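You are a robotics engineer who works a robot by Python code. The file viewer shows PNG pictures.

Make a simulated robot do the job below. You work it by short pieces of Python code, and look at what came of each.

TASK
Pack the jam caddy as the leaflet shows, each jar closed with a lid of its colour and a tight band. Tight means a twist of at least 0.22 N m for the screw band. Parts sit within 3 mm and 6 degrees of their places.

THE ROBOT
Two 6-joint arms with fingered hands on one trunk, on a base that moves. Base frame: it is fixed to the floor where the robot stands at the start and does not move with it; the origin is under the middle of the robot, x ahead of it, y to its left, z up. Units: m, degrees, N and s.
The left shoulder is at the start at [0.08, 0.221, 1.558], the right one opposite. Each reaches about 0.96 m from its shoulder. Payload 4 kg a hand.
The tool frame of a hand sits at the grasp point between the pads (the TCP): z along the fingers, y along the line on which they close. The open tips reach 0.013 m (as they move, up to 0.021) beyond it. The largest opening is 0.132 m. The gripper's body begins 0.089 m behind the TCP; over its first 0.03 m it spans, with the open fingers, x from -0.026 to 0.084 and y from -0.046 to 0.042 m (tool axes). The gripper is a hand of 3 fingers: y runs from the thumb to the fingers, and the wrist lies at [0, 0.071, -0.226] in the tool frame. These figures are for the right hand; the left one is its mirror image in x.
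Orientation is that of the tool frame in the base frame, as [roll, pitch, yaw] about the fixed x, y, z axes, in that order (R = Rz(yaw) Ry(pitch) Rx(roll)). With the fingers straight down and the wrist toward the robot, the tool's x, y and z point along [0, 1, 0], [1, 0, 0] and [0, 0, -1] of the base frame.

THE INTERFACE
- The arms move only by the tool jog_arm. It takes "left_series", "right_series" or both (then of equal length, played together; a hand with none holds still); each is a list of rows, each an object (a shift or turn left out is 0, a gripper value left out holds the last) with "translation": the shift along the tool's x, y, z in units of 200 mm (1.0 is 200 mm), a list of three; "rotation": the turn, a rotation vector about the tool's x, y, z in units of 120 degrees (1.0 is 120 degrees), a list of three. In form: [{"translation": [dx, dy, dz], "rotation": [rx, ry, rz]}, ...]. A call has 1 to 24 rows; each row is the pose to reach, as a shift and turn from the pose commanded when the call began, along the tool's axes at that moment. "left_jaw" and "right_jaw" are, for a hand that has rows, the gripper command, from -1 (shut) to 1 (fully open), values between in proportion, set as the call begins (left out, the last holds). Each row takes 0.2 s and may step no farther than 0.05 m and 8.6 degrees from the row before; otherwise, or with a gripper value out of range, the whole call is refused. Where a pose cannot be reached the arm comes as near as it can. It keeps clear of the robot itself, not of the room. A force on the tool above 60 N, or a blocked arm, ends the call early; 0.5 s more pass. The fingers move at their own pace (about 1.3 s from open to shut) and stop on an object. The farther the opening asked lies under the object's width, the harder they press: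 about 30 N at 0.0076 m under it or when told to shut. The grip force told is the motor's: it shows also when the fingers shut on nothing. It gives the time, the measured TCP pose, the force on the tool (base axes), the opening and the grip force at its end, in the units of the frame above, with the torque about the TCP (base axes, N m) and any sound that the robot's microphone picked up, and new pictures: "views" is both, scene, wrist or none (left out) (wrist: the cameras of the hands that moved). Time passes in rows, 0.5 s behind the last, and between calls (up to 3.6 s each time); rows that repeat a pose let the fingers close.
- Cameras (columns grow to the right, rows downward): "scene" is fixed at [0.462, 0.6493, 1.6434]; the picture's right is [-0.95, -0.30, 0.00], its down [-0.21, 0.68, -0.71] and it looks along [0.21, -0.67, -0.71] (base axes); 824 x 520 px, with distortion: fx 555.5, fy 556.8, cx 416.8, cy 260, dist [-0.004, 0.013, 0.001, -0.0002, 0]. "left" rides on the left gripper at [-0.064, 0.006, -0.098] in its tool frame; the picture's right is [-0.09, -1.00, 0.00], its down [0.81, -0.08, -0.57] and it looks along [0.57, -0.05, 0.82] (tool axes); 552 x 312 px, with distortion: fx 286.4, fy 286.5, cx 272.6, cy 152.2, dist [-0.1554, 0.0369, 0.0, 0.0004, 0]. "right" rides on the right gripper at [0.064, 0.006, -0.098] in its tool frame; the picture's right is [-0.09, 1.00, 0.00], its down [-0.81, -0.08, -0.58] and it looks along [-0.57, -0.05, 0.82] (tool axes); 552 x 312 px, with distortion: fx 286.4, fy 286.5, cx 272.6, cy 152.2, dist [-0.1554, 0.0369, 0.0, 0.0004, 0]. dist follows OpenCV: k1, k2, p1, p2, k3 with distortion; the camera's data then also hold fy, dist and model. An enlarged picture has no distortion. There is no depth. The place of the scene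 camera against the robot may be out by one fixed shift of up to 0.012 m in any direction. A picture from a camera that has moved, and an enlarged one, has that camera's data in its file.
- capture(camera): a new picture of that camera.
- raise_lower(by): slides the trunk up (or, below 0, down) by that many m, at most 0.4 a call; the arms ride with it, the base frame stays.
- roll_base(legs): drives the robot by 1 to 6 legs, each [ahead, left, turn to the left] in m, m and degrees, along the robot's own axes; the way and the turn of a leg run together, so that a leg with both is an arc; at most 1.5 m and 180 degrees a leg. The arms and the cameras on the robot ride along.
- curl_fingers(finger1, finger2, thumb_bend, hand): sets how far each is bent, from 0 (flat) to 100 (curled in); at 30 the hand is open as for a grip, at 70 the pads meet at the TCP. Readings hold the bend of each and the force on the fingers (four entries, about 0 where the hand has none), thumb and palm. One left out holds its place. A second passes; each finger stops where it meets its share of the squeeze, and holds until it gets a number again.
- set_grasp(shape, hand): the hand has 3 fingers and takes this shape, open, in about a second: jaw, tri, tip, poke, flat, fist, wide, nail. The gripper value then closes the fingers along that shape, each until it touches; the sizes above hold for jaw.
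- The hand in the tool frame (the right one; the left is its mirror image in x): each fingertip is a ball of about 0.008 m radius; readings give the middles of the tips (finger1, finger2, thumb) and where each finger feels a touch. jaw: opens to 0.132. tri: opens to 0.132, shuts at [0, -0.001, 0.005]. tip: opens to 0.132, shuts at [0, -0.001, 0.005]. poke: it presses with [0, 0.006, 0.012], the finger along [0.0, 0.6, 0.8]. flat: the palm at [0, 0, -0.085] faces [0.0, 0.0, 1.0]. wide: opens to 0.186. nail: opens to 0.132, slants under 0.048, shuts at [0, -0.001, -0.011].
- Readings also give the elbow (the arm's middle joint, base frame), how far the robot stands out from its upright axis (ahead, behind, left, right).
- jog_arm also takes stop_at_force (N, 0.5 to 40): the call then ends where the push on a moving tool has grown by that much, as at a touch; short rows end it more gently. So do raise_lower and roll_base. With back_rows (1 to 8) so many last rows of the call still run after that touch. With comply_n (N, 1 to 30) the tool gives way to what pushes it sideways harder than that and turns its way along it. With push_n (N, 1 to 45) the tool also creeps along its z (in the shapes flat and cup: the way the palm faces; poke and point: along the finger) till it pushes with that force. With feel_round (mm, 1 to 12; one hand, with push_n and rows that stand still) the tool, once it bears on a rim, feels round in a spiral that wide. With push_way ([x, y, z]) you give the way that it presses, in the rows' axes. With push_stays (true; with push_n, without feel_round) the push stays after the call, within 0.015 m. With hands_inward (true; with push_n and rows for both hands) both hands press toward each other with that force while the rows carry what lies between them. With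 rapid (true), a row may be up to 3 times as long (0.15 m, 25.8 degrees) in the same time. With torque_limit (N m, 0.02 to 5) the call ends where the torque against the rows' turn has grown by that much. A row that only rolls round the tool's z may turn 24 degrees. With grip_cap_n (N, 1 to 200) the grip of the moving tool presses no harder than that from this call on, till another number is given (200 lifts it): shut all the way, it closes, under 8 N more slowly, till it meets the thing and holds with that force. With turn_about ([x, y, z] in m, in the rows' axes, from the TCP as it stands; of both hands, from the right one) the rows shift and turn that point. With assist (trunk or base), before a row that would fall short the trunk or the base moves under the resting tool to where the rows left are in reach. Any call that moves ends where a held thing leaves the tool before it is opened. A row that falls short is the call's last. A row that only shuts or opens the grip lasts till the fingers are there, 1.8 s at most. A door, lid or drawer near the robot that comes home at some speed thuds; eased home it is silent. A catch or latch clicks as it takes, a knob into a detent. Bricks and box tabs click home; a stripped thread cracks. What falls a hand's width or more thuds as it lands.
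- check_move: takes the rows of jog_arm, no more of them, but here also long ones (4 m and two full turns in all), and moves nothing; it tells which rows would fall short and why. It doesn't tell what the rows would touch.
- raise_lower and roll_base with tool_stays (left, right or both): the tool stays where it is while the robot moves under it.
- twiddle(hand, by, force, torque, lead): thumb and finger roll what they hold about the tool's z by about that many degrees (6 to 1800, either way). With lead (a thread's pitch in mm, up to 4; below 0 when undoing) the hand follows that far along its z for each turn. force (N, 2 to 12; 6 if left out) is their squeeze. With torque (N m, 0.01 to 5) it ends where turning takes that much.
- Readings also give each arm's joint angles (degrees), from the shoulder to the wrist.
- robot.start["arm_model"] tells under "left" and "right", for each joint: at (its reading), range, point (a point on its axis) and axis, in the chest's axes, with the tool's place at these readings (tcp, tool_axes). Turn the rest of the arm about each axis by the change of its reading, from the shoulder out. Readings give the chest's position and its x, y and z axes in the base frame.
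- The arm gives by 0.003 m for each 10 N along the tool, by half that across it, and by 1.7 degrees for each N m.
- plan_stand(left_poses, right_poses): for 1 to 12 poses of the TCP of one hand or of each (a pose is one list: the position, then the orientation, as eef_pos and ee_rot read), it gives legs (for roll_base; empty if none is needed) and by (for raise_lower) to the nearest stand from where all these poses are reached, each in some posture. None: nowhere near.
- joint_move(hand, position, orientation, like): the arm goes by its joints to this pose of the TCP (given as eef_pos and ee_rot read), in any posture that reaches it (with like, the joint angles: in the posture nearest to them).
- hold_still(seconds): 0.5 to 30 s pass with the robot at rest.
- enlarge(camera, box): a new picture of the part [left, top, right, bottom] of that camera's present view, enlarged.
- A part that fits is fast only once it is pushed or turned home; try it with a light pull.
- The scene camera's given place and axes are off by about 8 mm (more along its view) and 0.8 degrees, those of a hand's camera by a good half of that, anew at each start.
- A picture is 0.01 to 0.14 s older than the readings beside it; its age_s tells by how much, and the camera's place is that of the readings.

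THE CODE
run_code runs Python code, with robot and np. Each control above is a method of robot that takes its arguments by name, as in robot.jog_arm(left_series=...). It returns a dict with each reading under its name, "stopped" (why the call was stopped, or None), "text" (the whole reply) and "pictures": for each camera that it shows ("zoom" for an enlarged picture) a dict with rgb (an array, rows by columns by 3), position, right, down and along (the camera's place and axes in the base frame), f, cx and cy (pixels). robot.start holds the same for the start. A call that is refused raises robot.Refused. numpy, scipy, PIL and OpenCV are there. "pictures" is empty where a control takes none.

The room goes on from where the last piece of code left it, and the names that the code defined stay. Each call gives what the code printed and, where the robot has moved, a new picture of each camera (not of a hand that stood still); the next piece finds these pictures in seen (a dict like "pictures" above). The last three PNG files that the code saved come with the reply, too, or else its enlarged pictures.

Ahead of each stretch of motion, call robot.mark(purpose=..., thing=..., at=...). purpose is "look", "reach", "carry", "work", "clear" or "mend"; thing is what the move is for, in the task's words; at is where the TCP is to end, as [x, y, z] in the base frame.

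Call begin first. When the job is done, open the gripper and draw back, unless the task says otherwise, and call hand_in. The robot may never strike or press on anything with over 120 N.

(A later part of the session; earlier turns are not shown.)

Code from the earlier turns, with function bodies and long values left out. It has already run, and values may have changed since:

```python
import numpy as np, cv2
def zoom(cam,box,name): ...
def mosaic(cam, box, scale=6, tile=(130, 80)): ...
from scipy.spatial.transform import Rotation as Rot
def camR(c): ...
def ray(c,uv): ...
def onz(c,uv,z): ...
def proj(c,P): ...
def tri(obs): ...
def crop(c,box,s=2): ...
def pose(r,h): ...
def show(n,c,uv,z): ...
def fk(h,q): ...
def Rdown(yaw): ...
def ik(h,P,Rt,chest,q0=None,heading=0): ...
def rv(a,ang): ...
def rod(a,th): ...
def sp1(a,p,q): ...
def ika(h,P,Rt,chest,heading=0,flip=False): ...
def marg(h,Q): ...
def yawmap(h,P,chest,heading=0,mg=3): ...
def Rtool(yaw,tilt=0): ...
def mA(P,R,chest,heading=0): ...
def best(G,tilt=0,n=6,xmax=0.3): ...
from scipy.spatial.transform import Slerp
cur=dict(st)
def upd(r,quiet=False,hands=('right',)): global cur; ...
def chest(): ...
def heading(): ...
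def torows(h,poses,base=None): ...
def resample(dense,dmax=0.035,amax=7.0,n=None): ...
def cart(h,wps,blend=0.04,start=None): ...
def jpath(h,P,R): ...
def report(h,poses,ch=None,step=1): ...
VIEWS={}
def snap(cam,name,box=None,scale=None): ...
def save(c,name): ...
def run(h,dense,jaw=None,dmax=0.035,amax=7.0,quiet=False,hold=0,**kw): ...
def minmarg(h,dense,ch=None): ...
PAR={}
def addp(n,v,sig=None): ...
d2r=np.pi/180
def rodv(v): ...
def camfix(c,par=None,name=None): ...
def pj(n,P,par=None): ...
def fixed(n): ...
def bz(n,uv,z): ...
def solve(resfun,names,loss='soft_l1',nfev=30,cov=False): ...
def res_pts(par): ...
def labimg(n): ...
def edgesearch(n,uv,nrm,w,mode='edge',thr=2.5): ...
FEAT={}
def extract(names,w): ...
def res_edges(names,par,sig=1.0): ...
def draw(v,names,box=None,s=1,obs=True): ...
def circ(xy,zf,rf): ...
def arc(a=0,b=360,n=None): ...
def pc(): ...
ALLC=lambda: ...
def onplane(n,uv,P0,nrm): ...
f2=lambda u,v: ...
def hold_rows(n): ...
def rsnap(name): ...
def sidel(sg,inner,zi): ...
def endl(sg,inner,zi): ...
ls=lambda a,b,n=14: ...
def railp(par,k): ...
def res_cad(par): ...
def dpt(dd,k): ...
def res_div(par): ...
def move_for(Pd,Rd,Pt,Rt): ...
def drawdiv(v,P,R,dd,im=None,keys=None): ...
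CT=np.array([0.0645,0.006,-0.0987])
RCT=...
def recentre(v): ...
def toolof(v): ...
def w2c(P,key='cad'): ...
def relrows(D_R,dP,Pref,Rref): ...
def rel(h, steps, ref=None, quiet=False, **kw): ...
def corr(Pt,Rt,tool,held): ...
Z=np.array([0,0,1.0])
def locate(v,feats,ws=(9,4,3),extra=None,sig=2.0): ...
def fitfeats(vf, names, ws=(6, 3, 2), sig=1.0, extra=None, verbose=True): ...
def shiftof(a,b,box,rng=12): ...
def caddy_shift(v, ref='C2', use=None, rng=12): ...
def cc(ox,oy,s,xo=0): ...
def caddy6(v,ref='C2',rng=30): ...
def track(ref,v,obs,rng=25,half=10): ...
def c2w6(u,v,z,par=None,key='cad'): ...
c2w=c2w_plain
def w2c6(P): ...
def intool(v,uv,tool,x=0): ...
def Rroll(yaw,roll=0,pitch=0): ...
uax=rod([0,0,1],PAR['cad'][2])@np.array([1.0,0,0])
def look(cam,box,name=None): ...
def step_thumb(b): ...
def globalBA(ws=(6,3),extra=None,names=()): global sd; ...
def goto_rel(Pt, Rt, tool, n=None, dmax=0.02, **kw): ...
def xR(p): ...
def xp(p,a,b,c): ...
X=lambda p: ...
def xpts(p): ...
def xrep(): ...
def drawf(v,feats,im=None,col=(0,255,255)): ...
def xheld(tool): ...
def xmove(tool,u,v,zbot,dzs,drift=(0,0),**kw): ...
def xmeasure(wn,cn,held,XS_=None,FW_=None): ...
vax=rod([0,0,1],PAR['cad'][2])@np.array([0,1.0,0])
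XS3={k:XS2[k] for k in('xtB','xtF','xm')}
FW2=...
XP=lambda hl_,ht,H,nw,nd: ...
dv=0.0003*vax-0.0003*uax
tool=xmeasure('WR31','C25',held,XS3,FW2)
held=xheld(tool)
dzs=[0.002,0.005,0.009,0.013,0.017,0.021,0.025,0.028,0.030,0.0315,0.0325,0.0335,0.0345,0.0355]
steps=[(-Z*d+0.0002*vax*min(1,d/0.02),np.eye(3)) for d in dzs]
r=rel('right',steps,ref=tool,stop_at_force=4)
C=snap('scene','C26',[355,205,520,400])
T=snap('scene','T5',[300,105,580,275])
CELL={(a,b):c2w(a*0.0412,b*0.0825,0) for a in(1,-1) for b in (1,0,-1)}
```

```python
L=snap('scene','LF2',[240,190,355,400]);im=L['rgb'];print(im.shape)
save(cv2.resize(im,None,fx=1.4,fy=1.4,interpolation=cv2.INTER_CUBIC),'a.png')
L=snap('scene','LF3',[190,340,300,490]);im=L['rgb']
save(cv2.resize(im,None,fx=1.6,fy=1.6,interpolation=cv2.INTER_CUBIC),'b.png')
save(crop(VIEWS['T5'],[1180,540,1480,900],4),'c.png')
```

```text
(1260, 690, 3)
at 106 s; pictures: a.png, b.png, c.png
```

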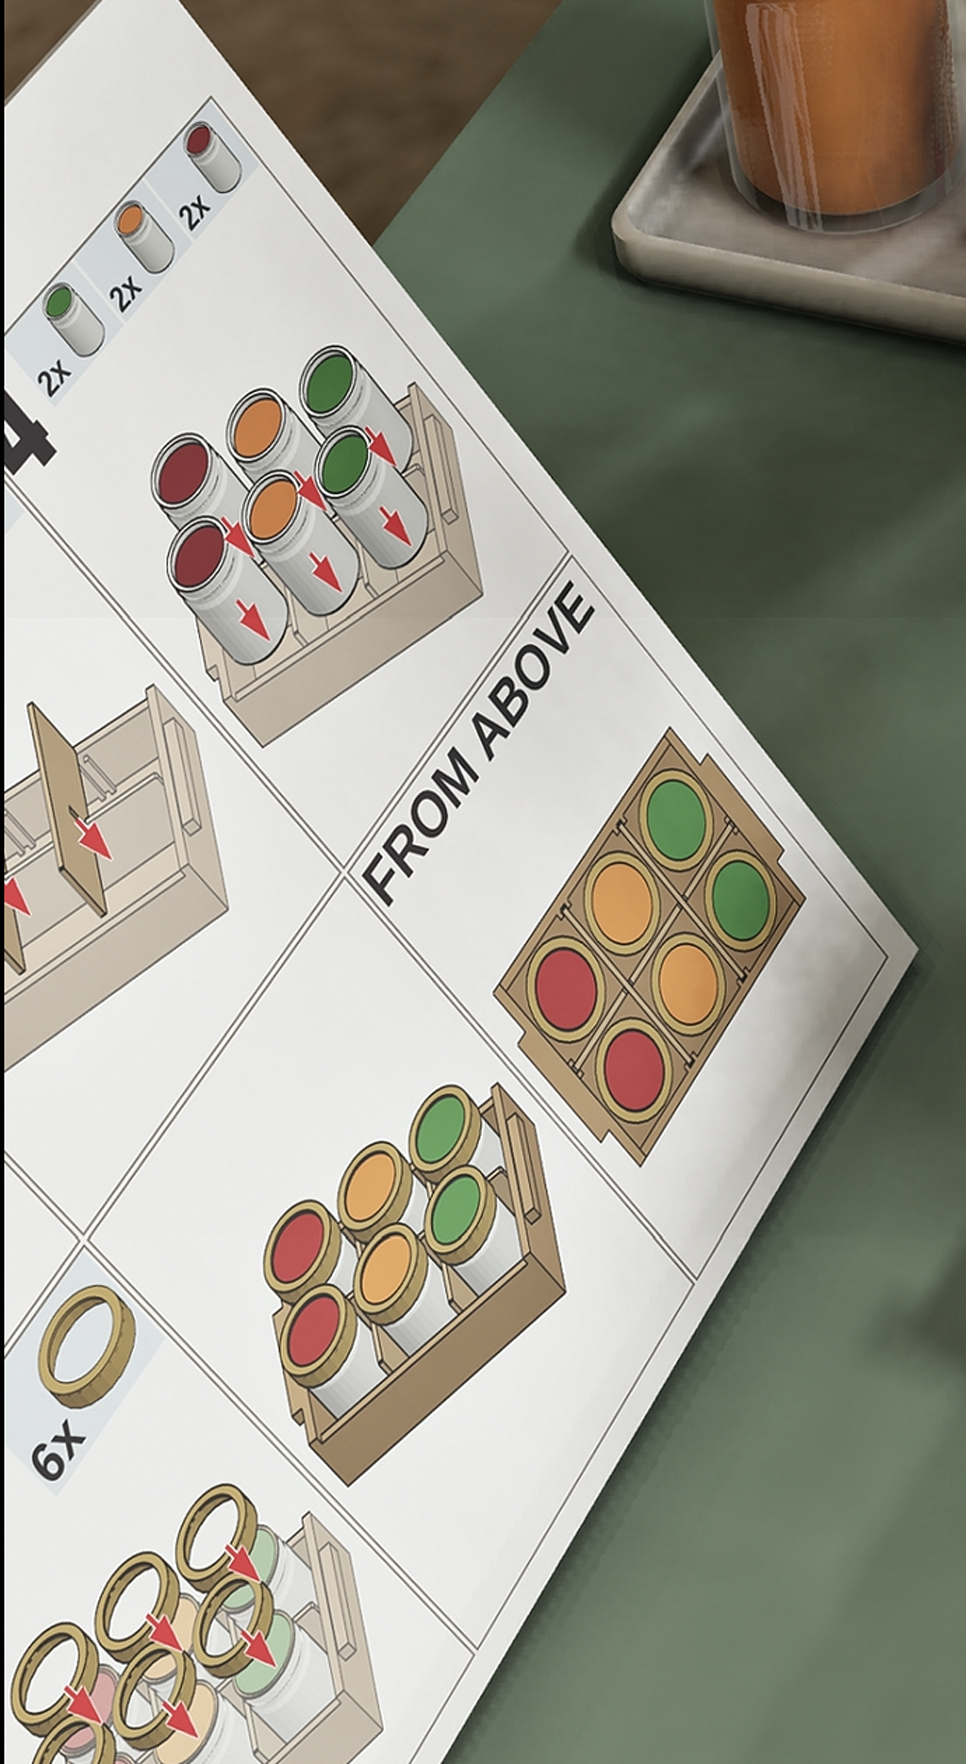

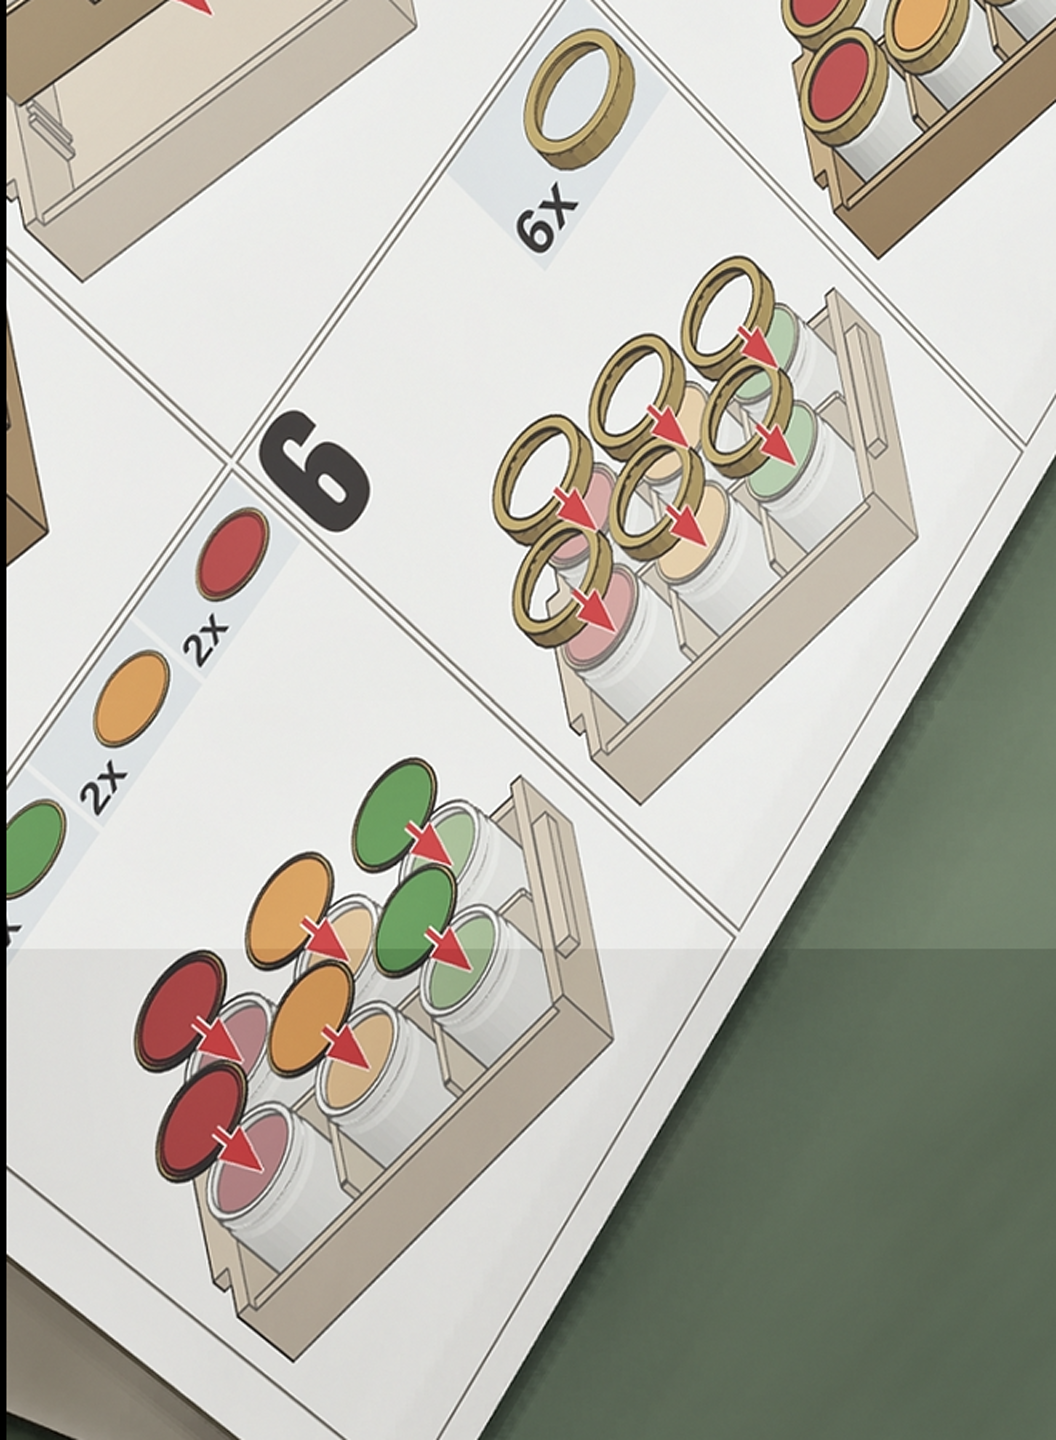

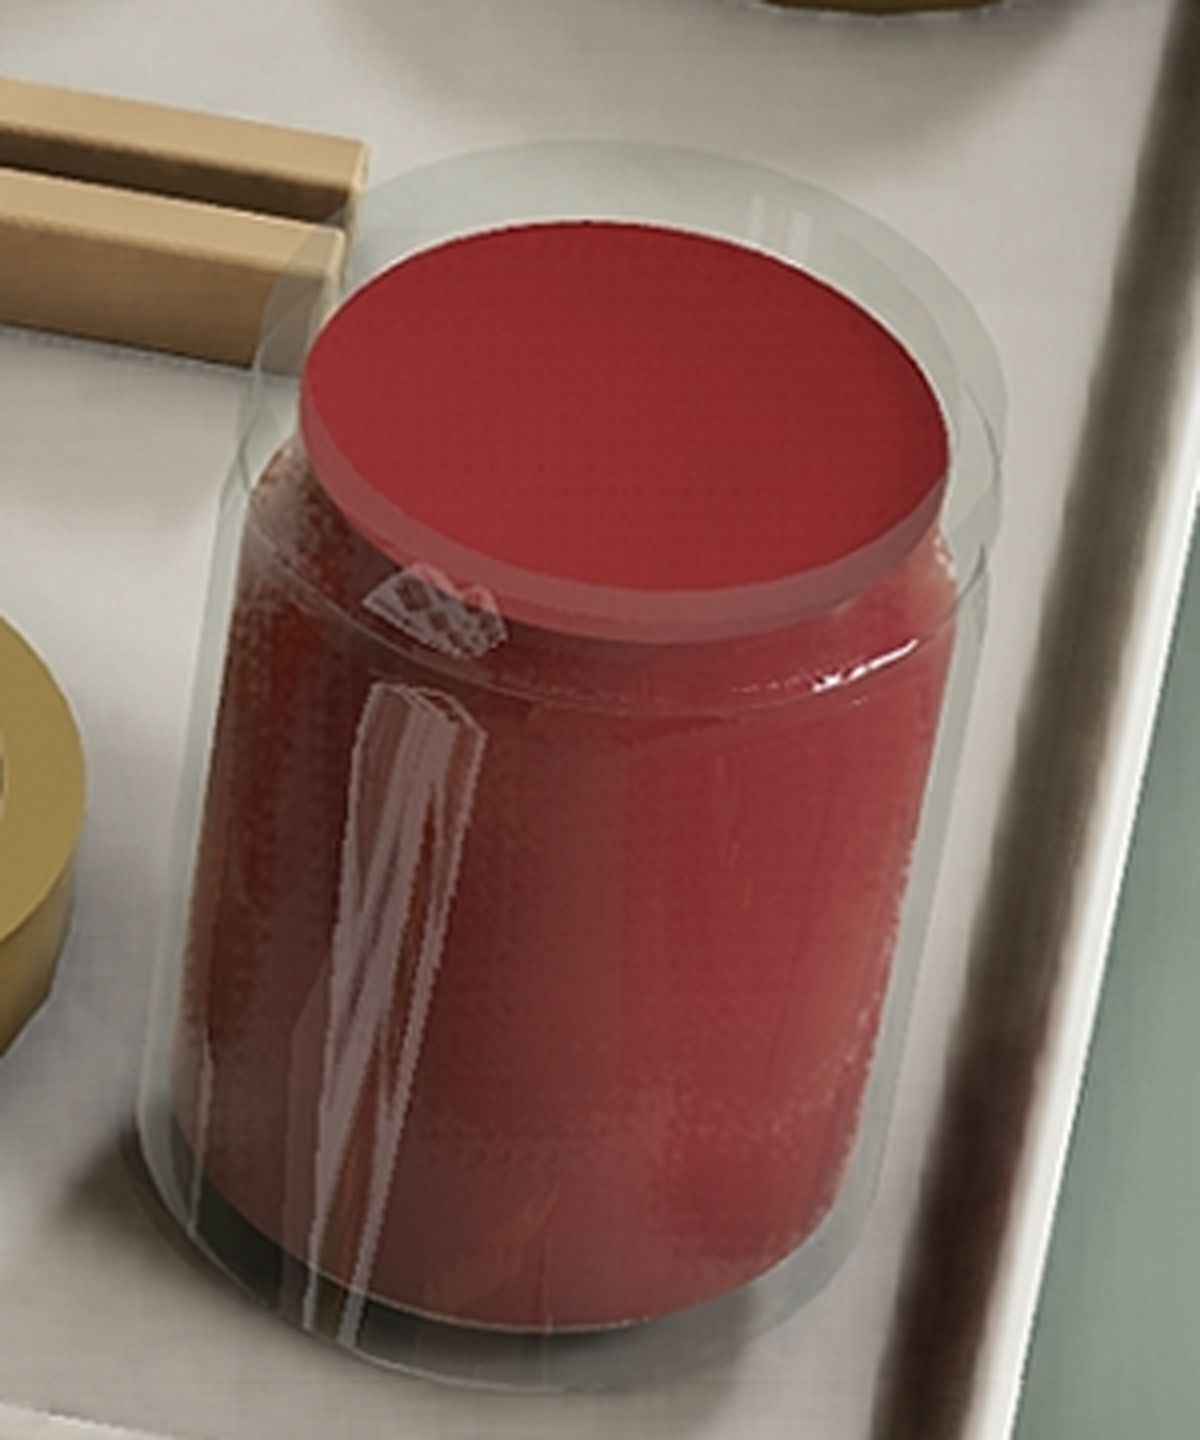

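```python
print(CT,RCT)
# draw candidate circles on j6 and j2
im=VIEWS['T5']['rgb'].copy()
def drawc(v,im,c,z,r,col,s=1,o=(0,0),n=60):
    t=np.linspace(0,2*np.pi,n,endpoint=False)
    for u in pj(v,np.stack([c[0]+r*np.cos(t),c[1]+r*np.sin(t),np.full(n,z)],1)):
        cv2.circle(im,(int(round((u[0]-o[0]+0.5)*s-0.5)),int(round((u[1]-o[1]+0.5)*s-0.5))),2,col,-1)
im=crop(VIEWS['T5'],[1180,540,1480,900],4)
drawc('T5',im,PAR['j6'],0.8752,0.0282,(0,255,255),4,(1180,540))
drawc('T5',im,PAR['j6'],0.8804,0.0329,(255,255,0),4,(1180,540))
drawc('T5',im,PAR['j6'],0.855,0.035,(0,255,0),4,(1180,540))
drawc('T5',im,PAR['j6'],0.790,0.035,(0,0,255),4,(1180,540))
save(im,'a.png')
```

```text
[ 0.0645  0.006  -0.0987] [[-0.0931 -0.8146 -0.5725]
 [ 0.9957 -0.0762 -0.0535]
 [ 0.     -0.575   0.8181]]
at 106 s; pictures: a.png
```

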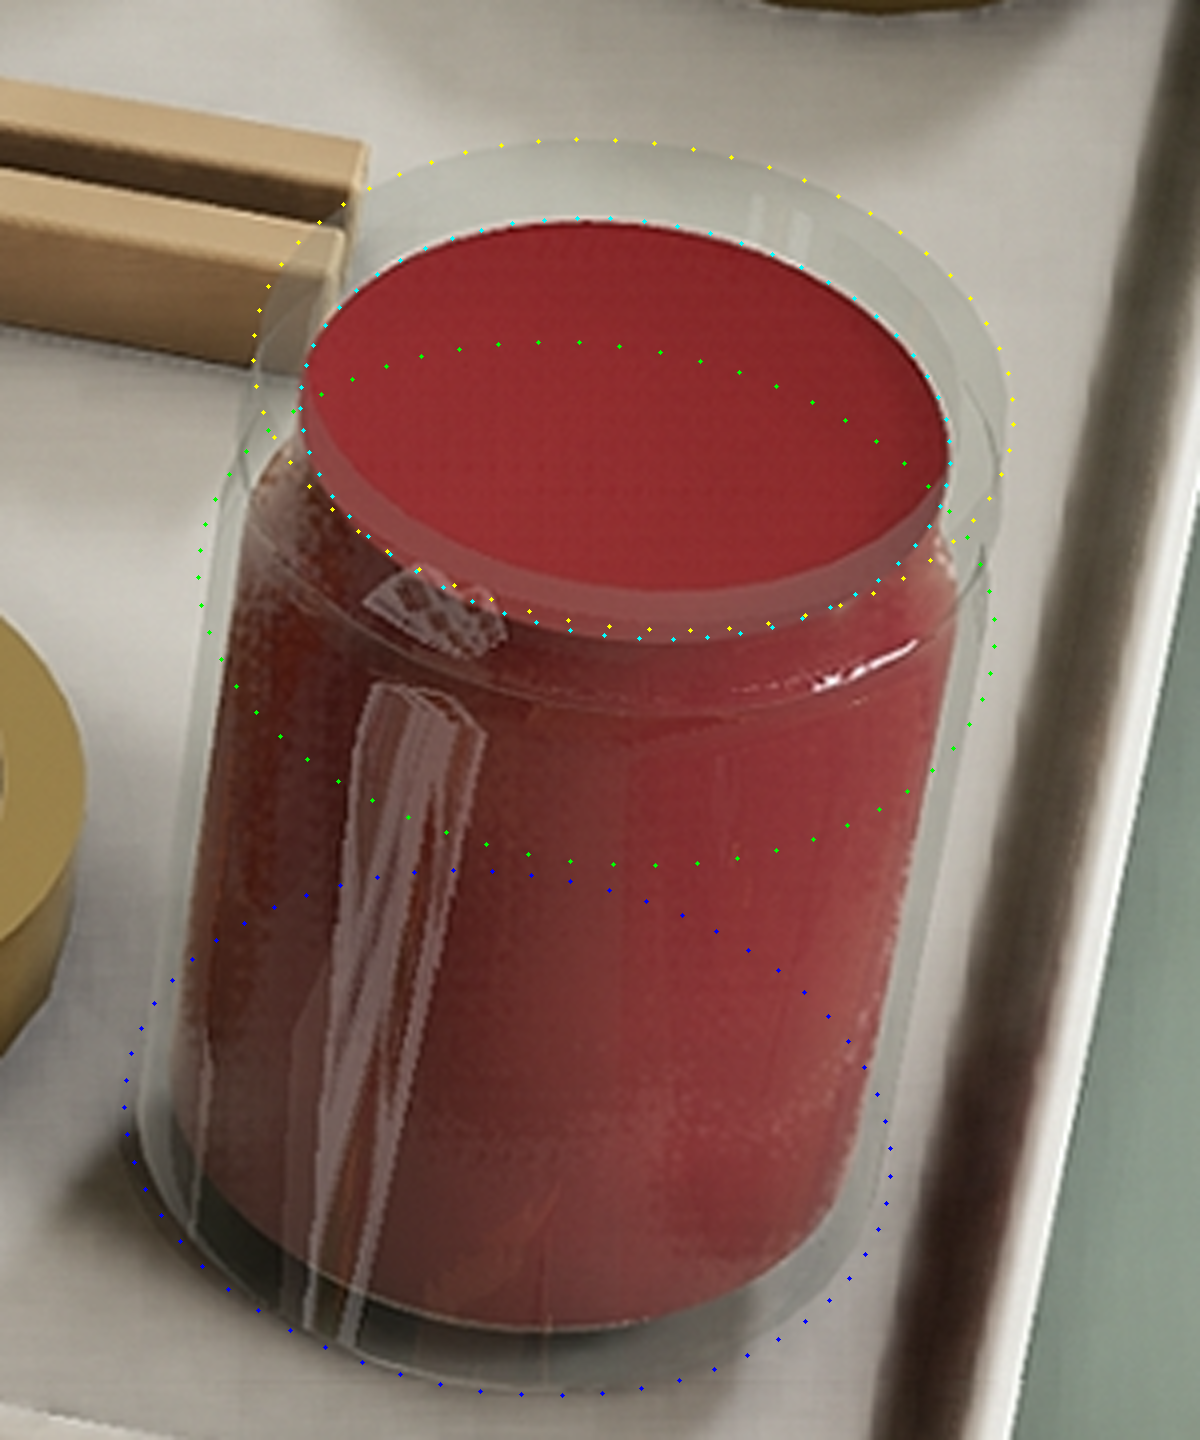

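```python
ZG=0.8765
def arcpath(h,Pt,Rt,zup,zover,blend=0.05,start=None,via=None):
    P0,R0=pose(cur,h) if start is None else start
    Pt=np.array(Pt,float);sl=Slerp([0,1],Rot.from_matrix(np.array([R0,Rt])))
    w=[(np.r_[P0[:2],zup],R0)]
    if via is not None:
        for p,k in via: w.append((np.array(p,float),sl(k).as_matrix() if np.isscalar(k) else k))
    w+=[(np.r_[Pt[:2],zover],Rt),(Pt,Rt)]
    return cart(h,w,blend=blend,start=start)
Pt=np.r_[PAR['j2'],ZG]
dense=arcpath('right',Pt,Rdown(-5),0.915,0.945,blend=0.04)
print(minmarg('right',dense))
robot.mark(purpose='clear',thing='second cross divider',at=[0.6527,0.0373,0.9])
r=upd(robot.jog_arm(right_series=hold_rows(1),right_jaw=-0.3))
robot.mark(purpose='reach',thing='far red jar',at=[float(x) for x in Pt])
r=run('right',dense,jaw=0.38,dmax=0.035)
W=rsnap('WR32');save(W['rgb'],'a.png')
C=snap('scene','C27',[355,205,520,400]);caddy_shift('C27',rng=20);save(C['rgb'],'b.png')
```

```text
24.749672610276804
t 107.8 stop None
  right [0.6517, 0.0378, 0.8364] [175.1, 0.2, -6.1] F [0.1, 0.2, 0.1] T [0.04, -0.01, 0.01] w 0.0455 g 0.0 q [8.9, 33.5, 0.0, 56.1, 20.2, -60.1, 143.2]
t 111.4 stop None
  right [0.842, -0.2617, 0.8771] [-179.9, 0.2, -5.3] F [0.0, -0.2, 0.1] T [-0.01, -0.01, 0.0] w 0.091 g 0.0 q [46.6, 29.0, 0.0, 69.4, 37.6, -83.9, 110.9]
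caddy 6 [1.8259 0.2725 0.12  ] 0.58
at 111 s; pictures: scene, right, a.png, b.png
```

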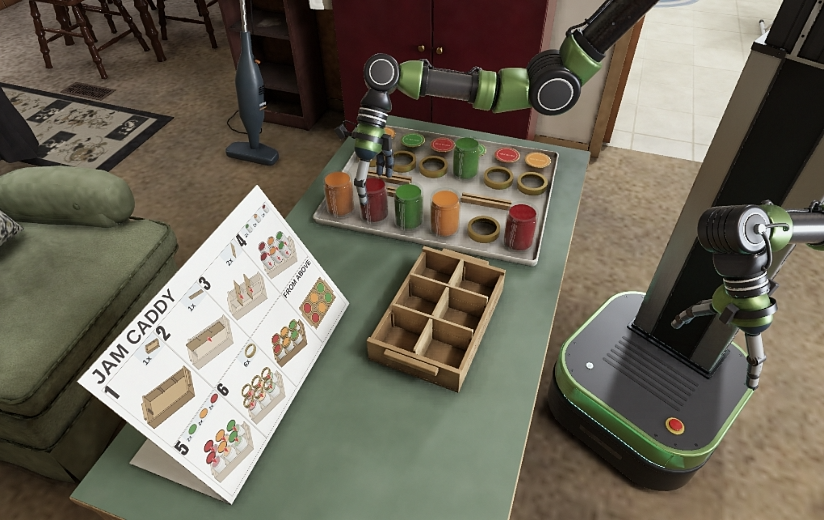

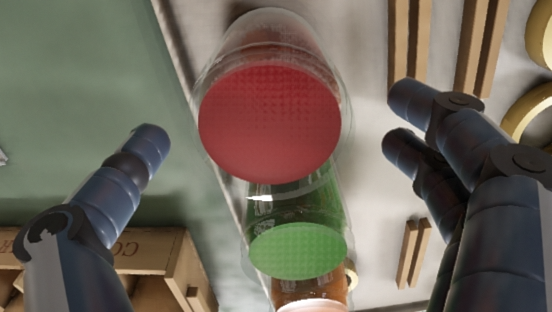

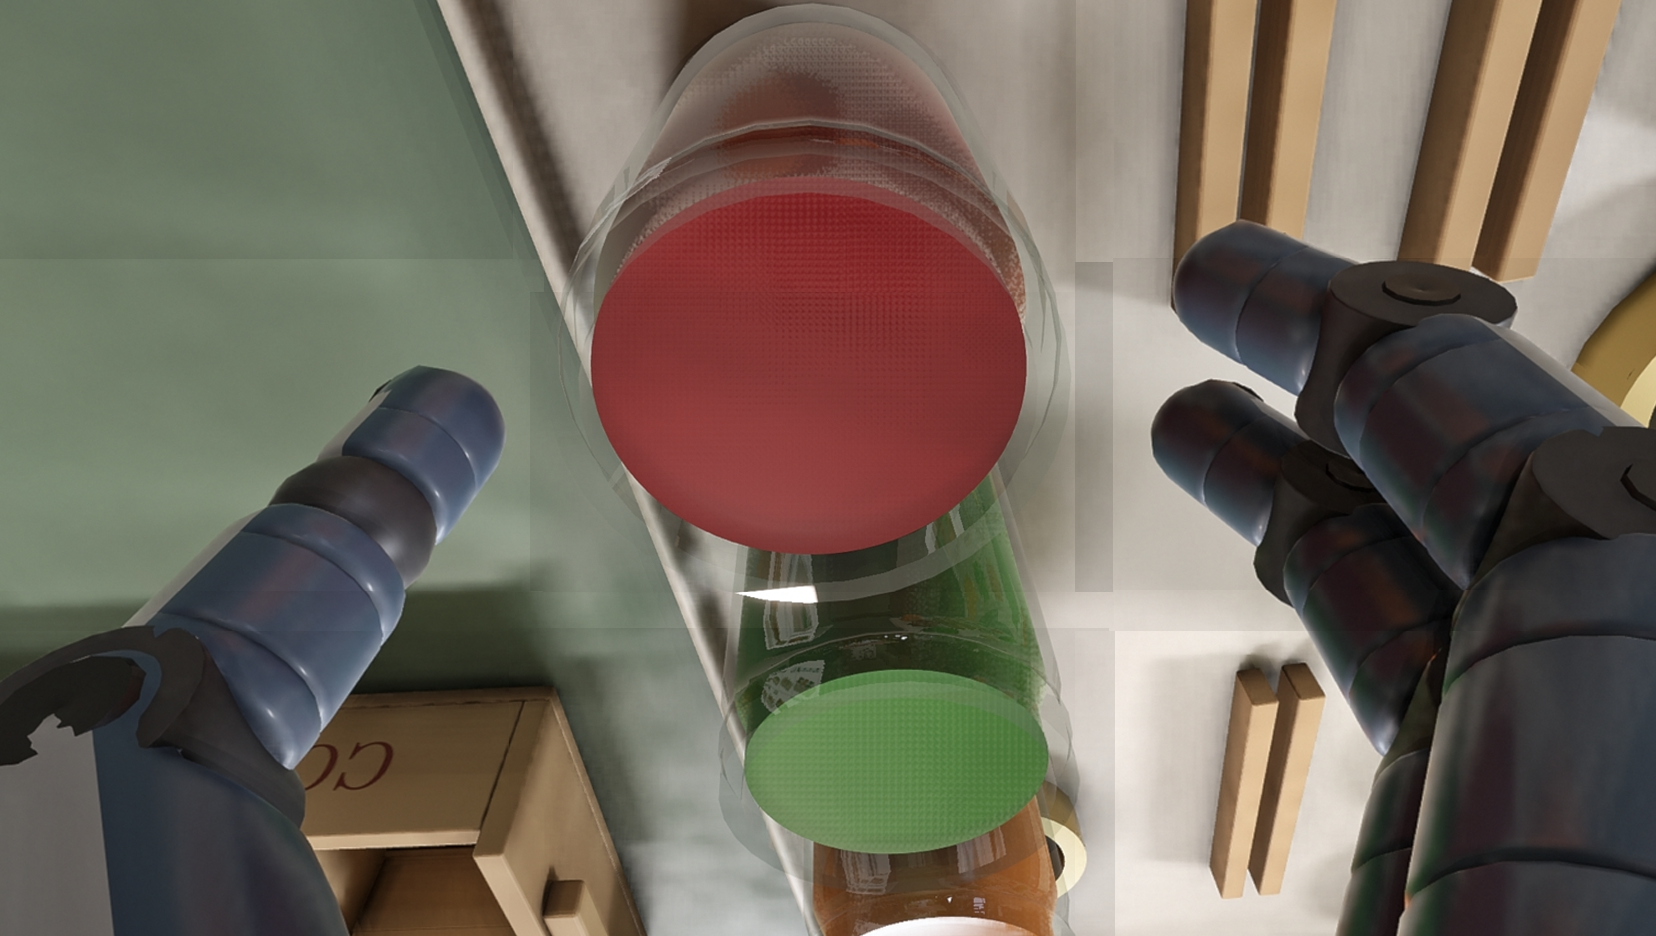

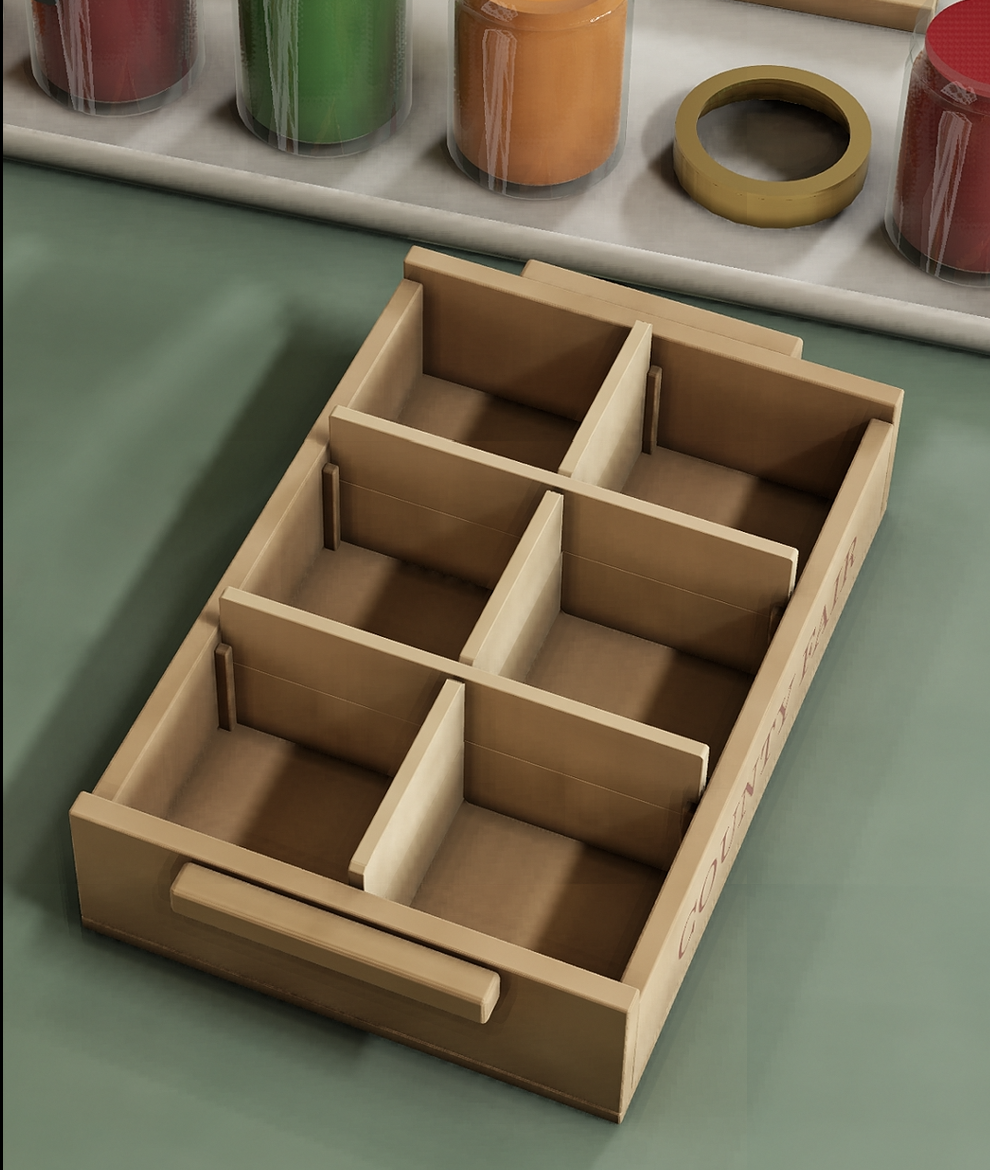

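```python
addp('dsc',[0.845,-0.259,0.875],[0.01,0.01,0.003]);addp('dscr',[0.0282],[1e-5])
def dscfun(p,t): return np.stack([p['dsc'][0]+p['dscr'][0]*np.cos(t),p['dsc'][1]+p['dscr'][0]*np.sin(t),np.full(len(t),p['dsc'][2])],1)
FEAT['dsc']=(dscfun,{},'edge');FEAT['dscw']=(dscfun,{},'ridge')
def discfit(v,P,r,t,zs=0.003,ws=(20,8,3),feat='dsc',rs=1e-6,show=None):
    addp('dsc',P,[0.02,0.02,zs]);addp('dscr',[r],[rs])
    OB=fitfeats({v:{feat:t}},['dsc']+(['dscr'] if rs>1e-5 else []),ws=ws,sig=1.5)
    if show: save(drawf(v,{feat:t}),show)
    return PAR['dsc'].copy()
def intool(v,P):
    Pt,Rt=toolof(v);return Rt.T@(P-Pt)
def camarc(v,a,b,n):
    # angles counted from the tool's x (towards the camera)
    R=toolof(v)[1];return np.arctan2(R[1,0],R[0,0])+np.radians(np.linspace(a,b,n))
PAR['v_WR32']=recentre('WR32').copy()
P=discfit('WR32',np.r_[PAR['j2'],0.8752],0.0282,camarc('WR32',60,300,49),show='a.png')
print(P,intool('WR32',P)*1000,toolof('WR32')[0])
P3=discfit('WR32',np.r_[PAR['j3'],0.8752],0.0282,camarc('WR32',60,300,49))
print(P3,PAR['j3'])
print(cur['right_fingertips'])
```

```text
fit n 49 med 0.2 {'dsc': [0.12, 0.04, 0.12]}
[ 0.8451 -0.2598  0.8756] [ 3.3717 -2.4833  1.4325] [ 0.8415 -0.2619  0.8771]
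fit n 49 med 0.25 {'dsc': [0.34, 0.07, 0.19]}
[ 0.7616 -0.2606  0.8758] [ 0.7612 -0.2597]
[[0.0116, 0.0527, 0.0061], [-0.0123, 0.0527, 0.0059], [-0.0002, -0.0539, 0.0039]]
at 111 s; pictures: a.png
```

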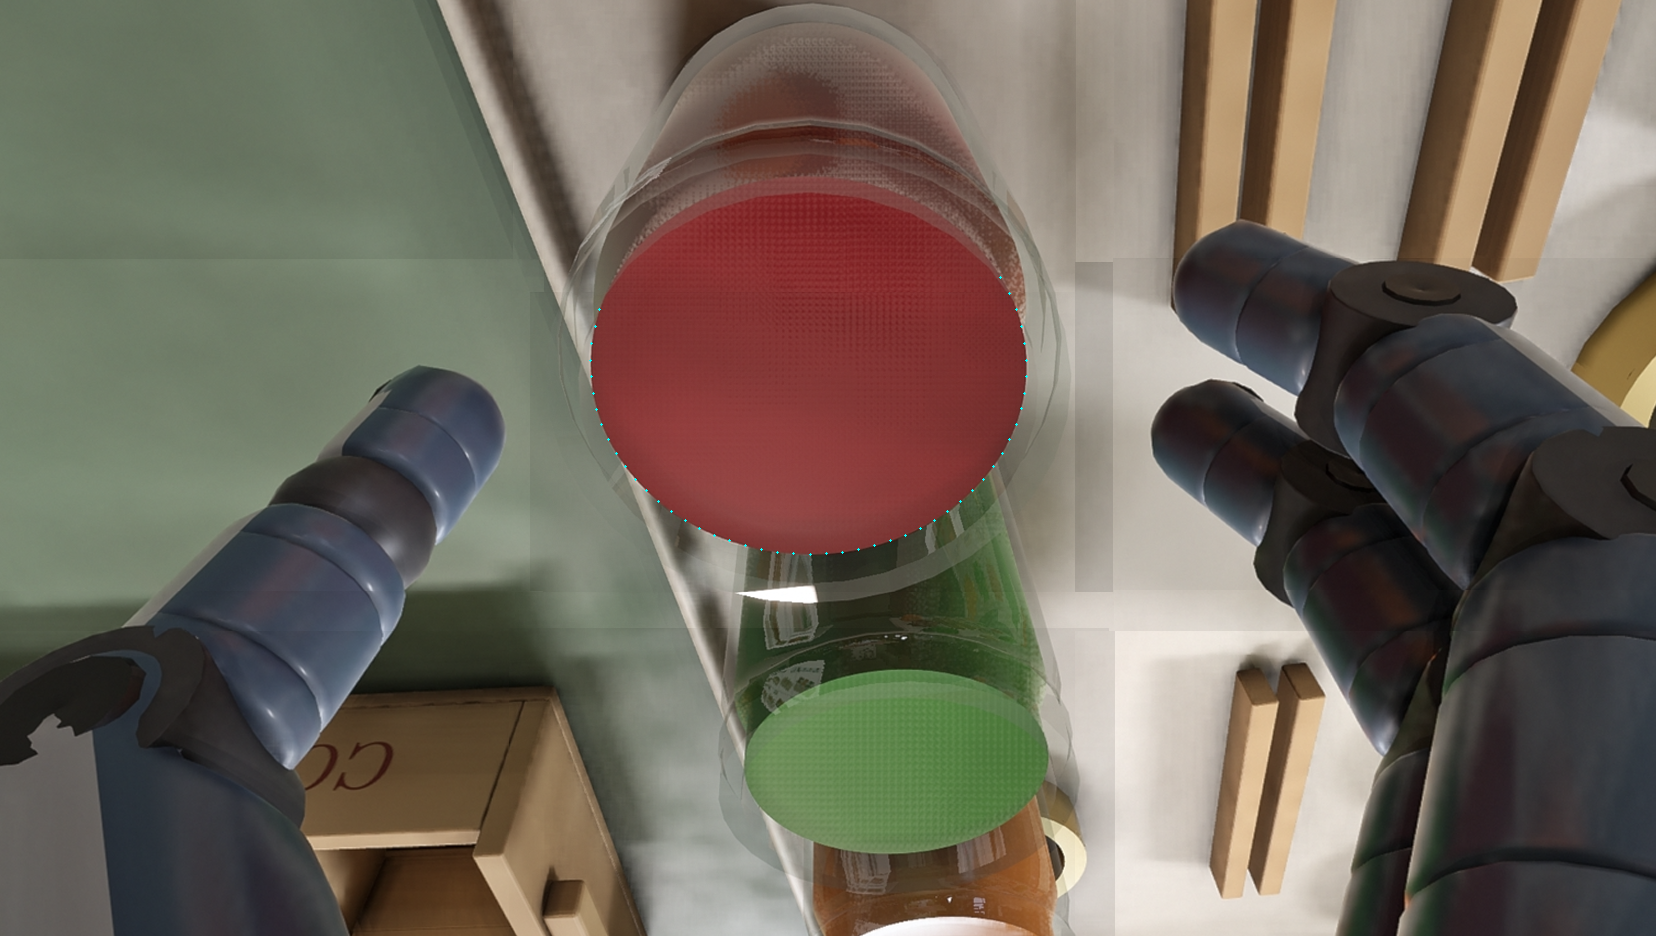

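```python
def skew(v): return np.array([[0,-v[2],v[1]],[v[2],0,-v[0]],[-v[1],v[0],0]])
CMD={}
def cmd_reset(h='right',sp=0.0015,sr=0.15):
    P,R=pose(cur,h);CMD[h]=[P.copy(),R.copy(),np.diag([sp**2]*3+[(sr*d2r)**2]*3)]
def cmd_meas(h='right',sp=0.0014,sr=0.15):
    P,R,S=CMD[h];Pm,Rm=pose(cur,h);F=np.array(cur[h+'_force'])
    if np.linalg.norm(F)>8: return
    y=np.r_[Pm-F*[0.00015,0.00015,0.0003]*(np.linalg.norm(F)>2)-P,Rot.from_matrix(Rm@R.T).as_rotvec()]
    if np.abs(y[:3]).max()>0.008 or np.abs(y[3:]).max()>1.5*d2r: print('cmd reset',y[:3]*1000,y[3:]/d2r);cmd_reset(h);return
    K=S@np.linalg.inv(S+np.diag([sp**2]*3+[(sr*d2r)**2]*3));d=K@y
    CMD[h]=[P+d[:3],rodv(d[3:])@R,(np.eye(6)-K)@S]
def jog(rows,jaw=None,h='right',quiet=False,**kw):
    a={h+'_series':rows}
    if jaw is not None: a[h+'_jaw']=float(jaw)
    r=upd(robot.jog_arm(**a,**kw),hands=(h,),quiet=quiet)
    ex=[l for l in r['text'].split('\n') if not l.startswith(('left','right','time_s','trunk','robot x','stands','chest'))]
    if ex: print('   ',ex)
    P,R,S=CMD[h];dP=R@np.array(rows[-1].get('translation',[0,0,0]))*0.2;dR=rodv(np.array(rows[-1].get('rotation',[0,0,0]))*120*d2r)
    if r['stopped'] or ex or any(k in kw for k in('push_n','comply_n','turn_about')): cmd_reset(h)
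    else:
        A=np.eye(6);A[:3,3:]=-skew(dP);L=np.linalg.norm(dP)
        CMD[h]=[P+dP,R@dR,A@S@A.T+np.diag([(0.0015*L+1e-5)**2]*3+[(0.05*L*d2r)**2]*3)]
        if L>0.02: cmd_meas(h)
    return r
def cpose(h='right'): return CMD[h][0].copy(),CMD[h][1].copy()
def go(dense,jaw=None,h='right',dmax=0.035,amax=7.0,tail=(),head=0,quiet=False,**kw):
    ps=[cpose(h)]*head+resample(dense,dmax,amax)+list(tail)
    nchunk=int(np.ceil(len(ps)/24));sz=int(np.ceil(len(ps)/nchunk))
    for i in range(0,len(ps),sz):
        r=jog(torows(h,ps[i:i+sz],base=cpose(h)),jaw if i==0 else None,h,quiet=quiet,**kw)
        if r['stopped']: break
    return r
def nudge(steps,jaw=None,h='right',**kw):
    # steps: world shifts (or (shift, world rotation)) from the commanded pose
    R=CMD[h][1]
    rows=[relrows(s[1],np.array(s[0],float),None,R) if isinstance(s,tuple) else relrows(np.eye(3),np.array(s,float),None,R) for s in steps]
    return jog(rows,jaw,h,**kw)
cmd_reset()
e=intool('WR32',P);Rt=toolof('WR32')[1]
d=Rt@np.array([e[0],e[1]-0.0004,0])*0.8
r=nudge([d,d],jaw=0.12)
W=rsnap('WR33');PAR['v_WR33']=recentre('WR33').copy()
P=discfit('WR33',P,0.0282,camarc('WR33',100,260,33));print(P,intool('WR33',P)*1000,cur['right_fingertips'])
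```

```text
t 112.3 stop None
  right [0.8453, -0.2594, 0.8777] [-179.9, 0.2, -5.3] F [-0.2, 0.3, -0.2] T [-0.04, -0.01, 0.02] w 0.0718 g 0.0 q [46.5, 29.7, 0.0, 68.2, 37.6, -83.4, 110.7]
fit n 33 med 0.06 {'dsc': [0.4, 0.08, 0.39]}
[ 0.8449 -0.2593  0.8761] [ 0.0344 -0.0848  1.4726] [[0.0122, 0.0446, 0.005], [-0.0124, 0.0445, 0.0059], [-0.0006, -0.044, 0.004]]
at 112 s; pictures: scene, right, 944_zoom.png, 945_zoom.png, 946_zoom.png
```

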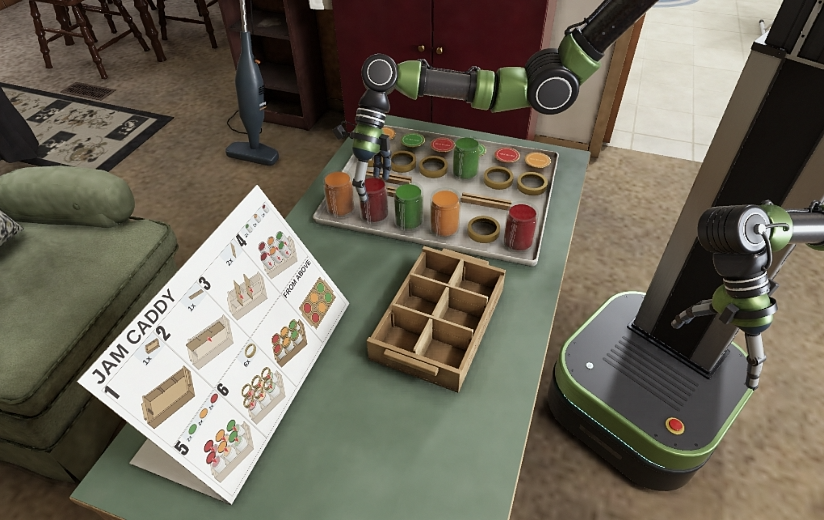

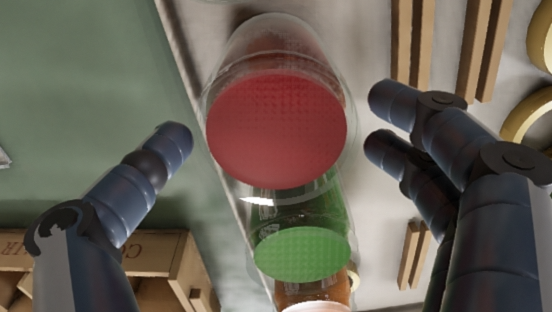

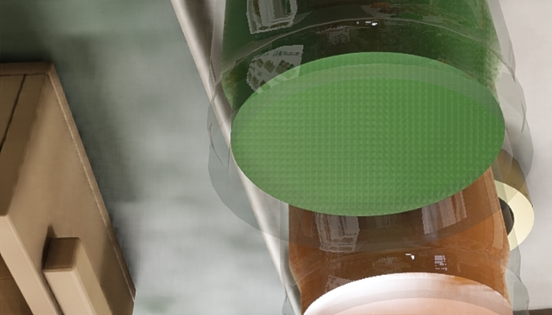

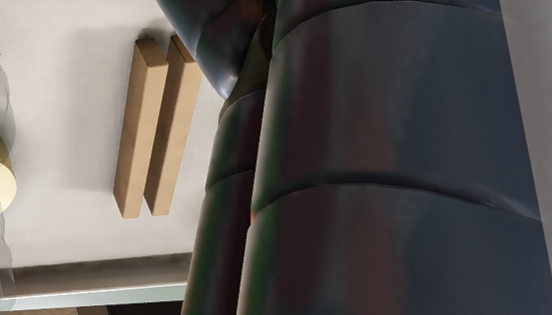

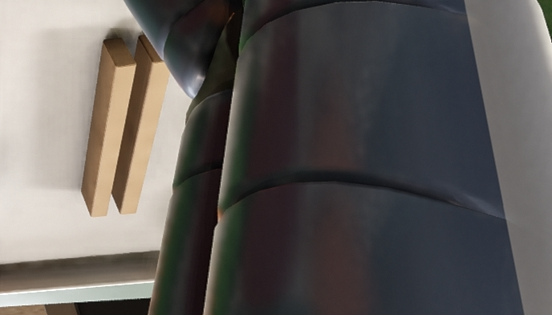

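```python
r=jog(hold_rows(1),jaw=-1)
print(cur['right_fingertips'],cur['right_finger forces'],cur.get('right_touch'))
W=rsnap('WR34');PAR['v_WR34']=recentre('WR34').copy()
P=discfit('WR34',P,0.0282,camarc('WR34',100,260,33),show='a.png');print(P,intool('WR34',P)*1000)
```

```text
t 113.9 stop None
  right [0.8453, -0.2593, 0.8772] [-180.0, 0.2, -5.3] F [0.6, 0.6, -0.6] T [-0.04, 0.02, 0.04] w 0.0563 g 29.7 q [46.5, 29.7, 0.0, 68.2, 37.5, -83.4, 110.7]
[[0.0121, 0.0378, 0.0053], [-0.0122, 0.0374, 0.0055], [-0.0002, -0.0366, 0.0029]] [15.3, 14.4, 0.0, 0.0, 30.1, 0.1] [[0.0098, 0.0321, 0.0047], [-0.01, 0.0321, 0.0048], [-0.0001, -0.0304, 0.0029]]
fit n 33 med 0.22 {'dsc': [0.42, 0.08, 0.4]}
[ 0.8445 -0.2604  0.8763] [-0.2348  1.1694  0.7159]
at 114 s; pictures: scene, right, a.png
```

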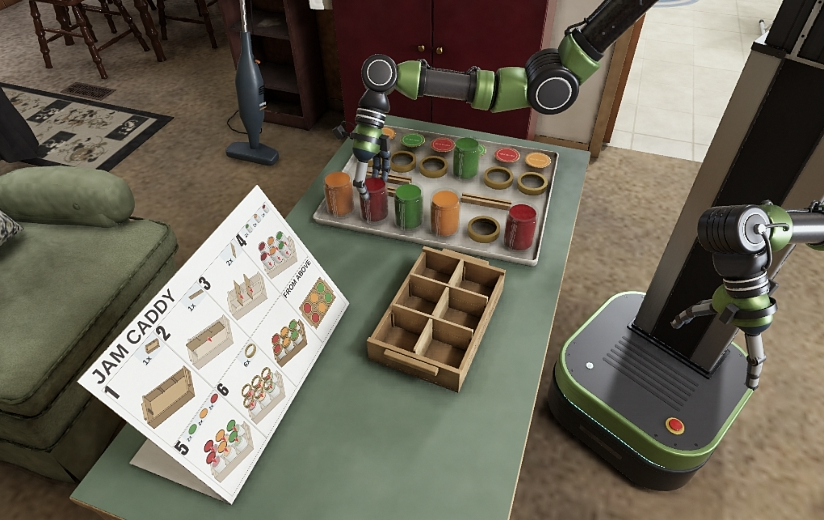

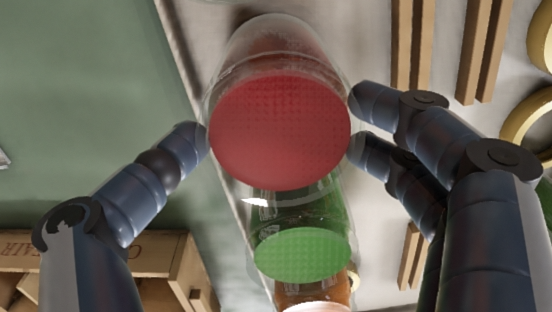

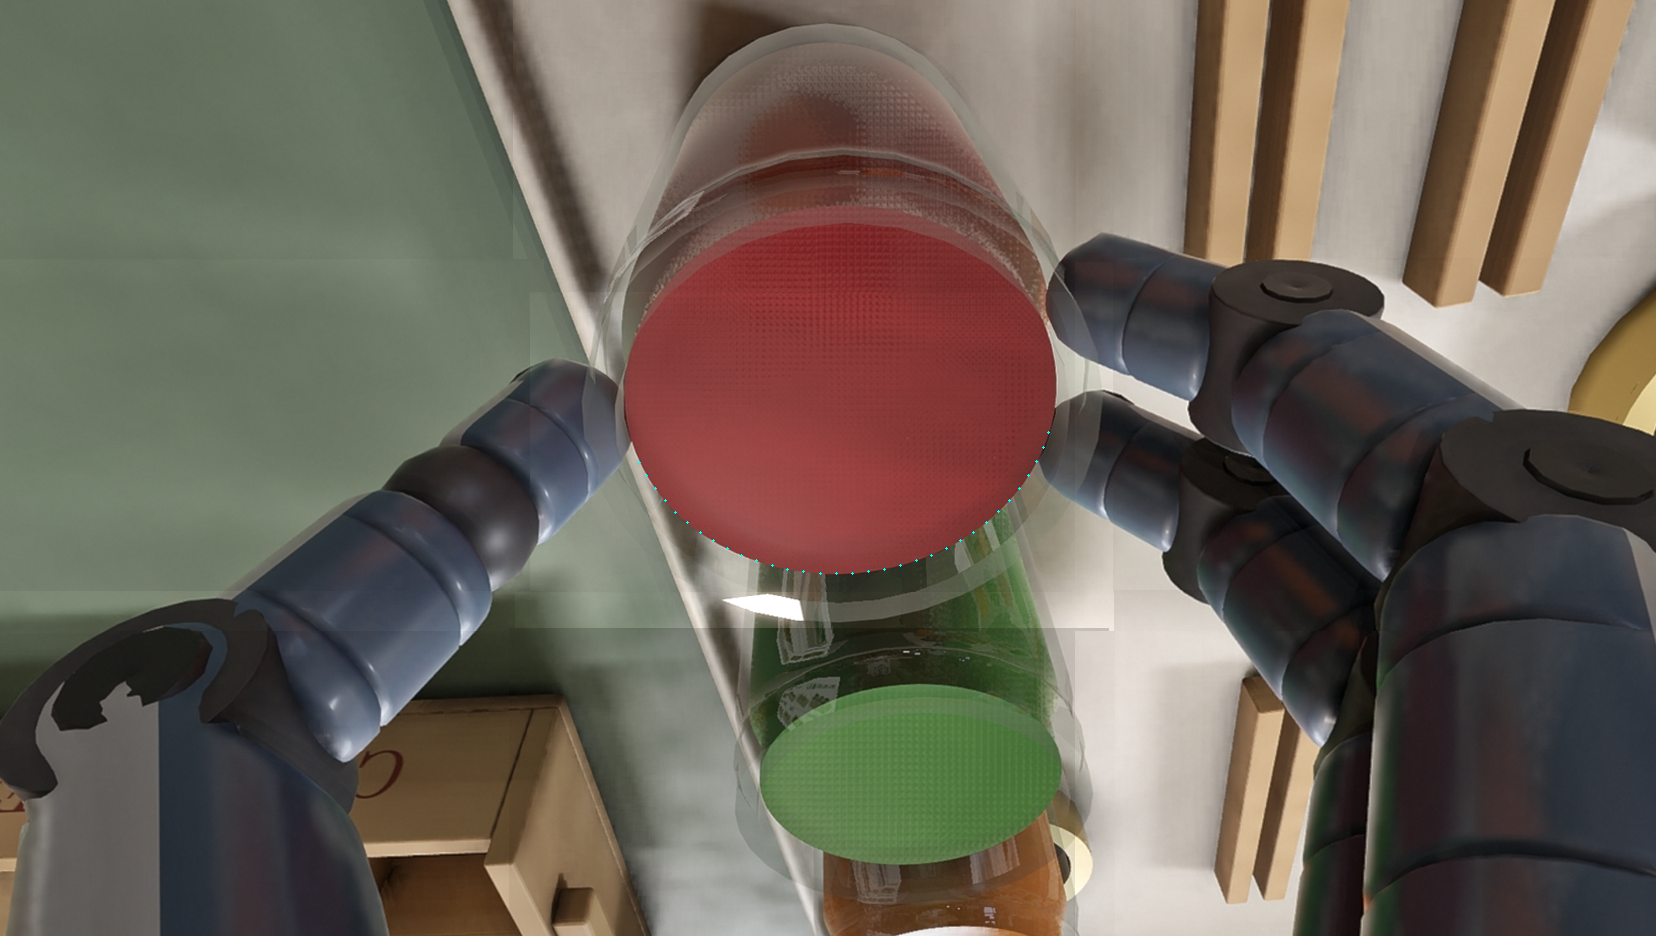

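```python
def cellP(k,z): return c2w(k[0]*0.0412,k[1]*0.0825,z)
JH=np.array([-0.0002,0.0012,0])
Rt=Rdown(15);Pt=cellP((1,1),0.948)-Rt@JH
P0,R0=cpose()
dense=cart('right',[(np.r_[P0[:2],0.945],R0),(np.r_[Pt[:2]*0.85+P0[:2]*0.15,0.965],Rt),(Pt,Rt)],blend=0.045,start=(P0,R0))
print(minmarg('right',dense),minmarg('right',[(Pt-Z*0.072,Rt)]))
robot.mark(purpose='carry',thing='far red jar',at=[float(x) for x in cellP((1,1),0.877)])
r=go(dense,dmax=0.03)
W=rsnap('WR35');PAR['v_WR35']=recentre('WR35').copy()
C=snap('scene','C28',[355,205,520,400]);save(C['rgb'],'b.png')
tool=toolof('WR35')
P=discfit('WR35',tool[0]+tool[1]@JH,0.0282,camarc('WR35',100,260,33),show='a.png');print(w2c(P)*1000,intool('WR35',P)*1000)
```

```text
24.04566814937108 41.42966886170029
t 117.6 stop None
  right [0.6676, 0.077, 0.9486] [180.0, -0.4, 15.2] F [0.3, -0.4, -5.4] T [-0.04, -0.03, -0.02] w 0.0563 g 30.7 q [10.5, 41.7, 0.0, 59.5, 32.2, -76.9, 125.1]
fit n 33 med 0.25 {'dsc': [0.41, 0.13, 0.41]}
[ 41.7257  82.9754 947.2311] [-0.0154  1.1598  0.7697]
at 118 s; pictures: scene, right, b.png, a.png
```

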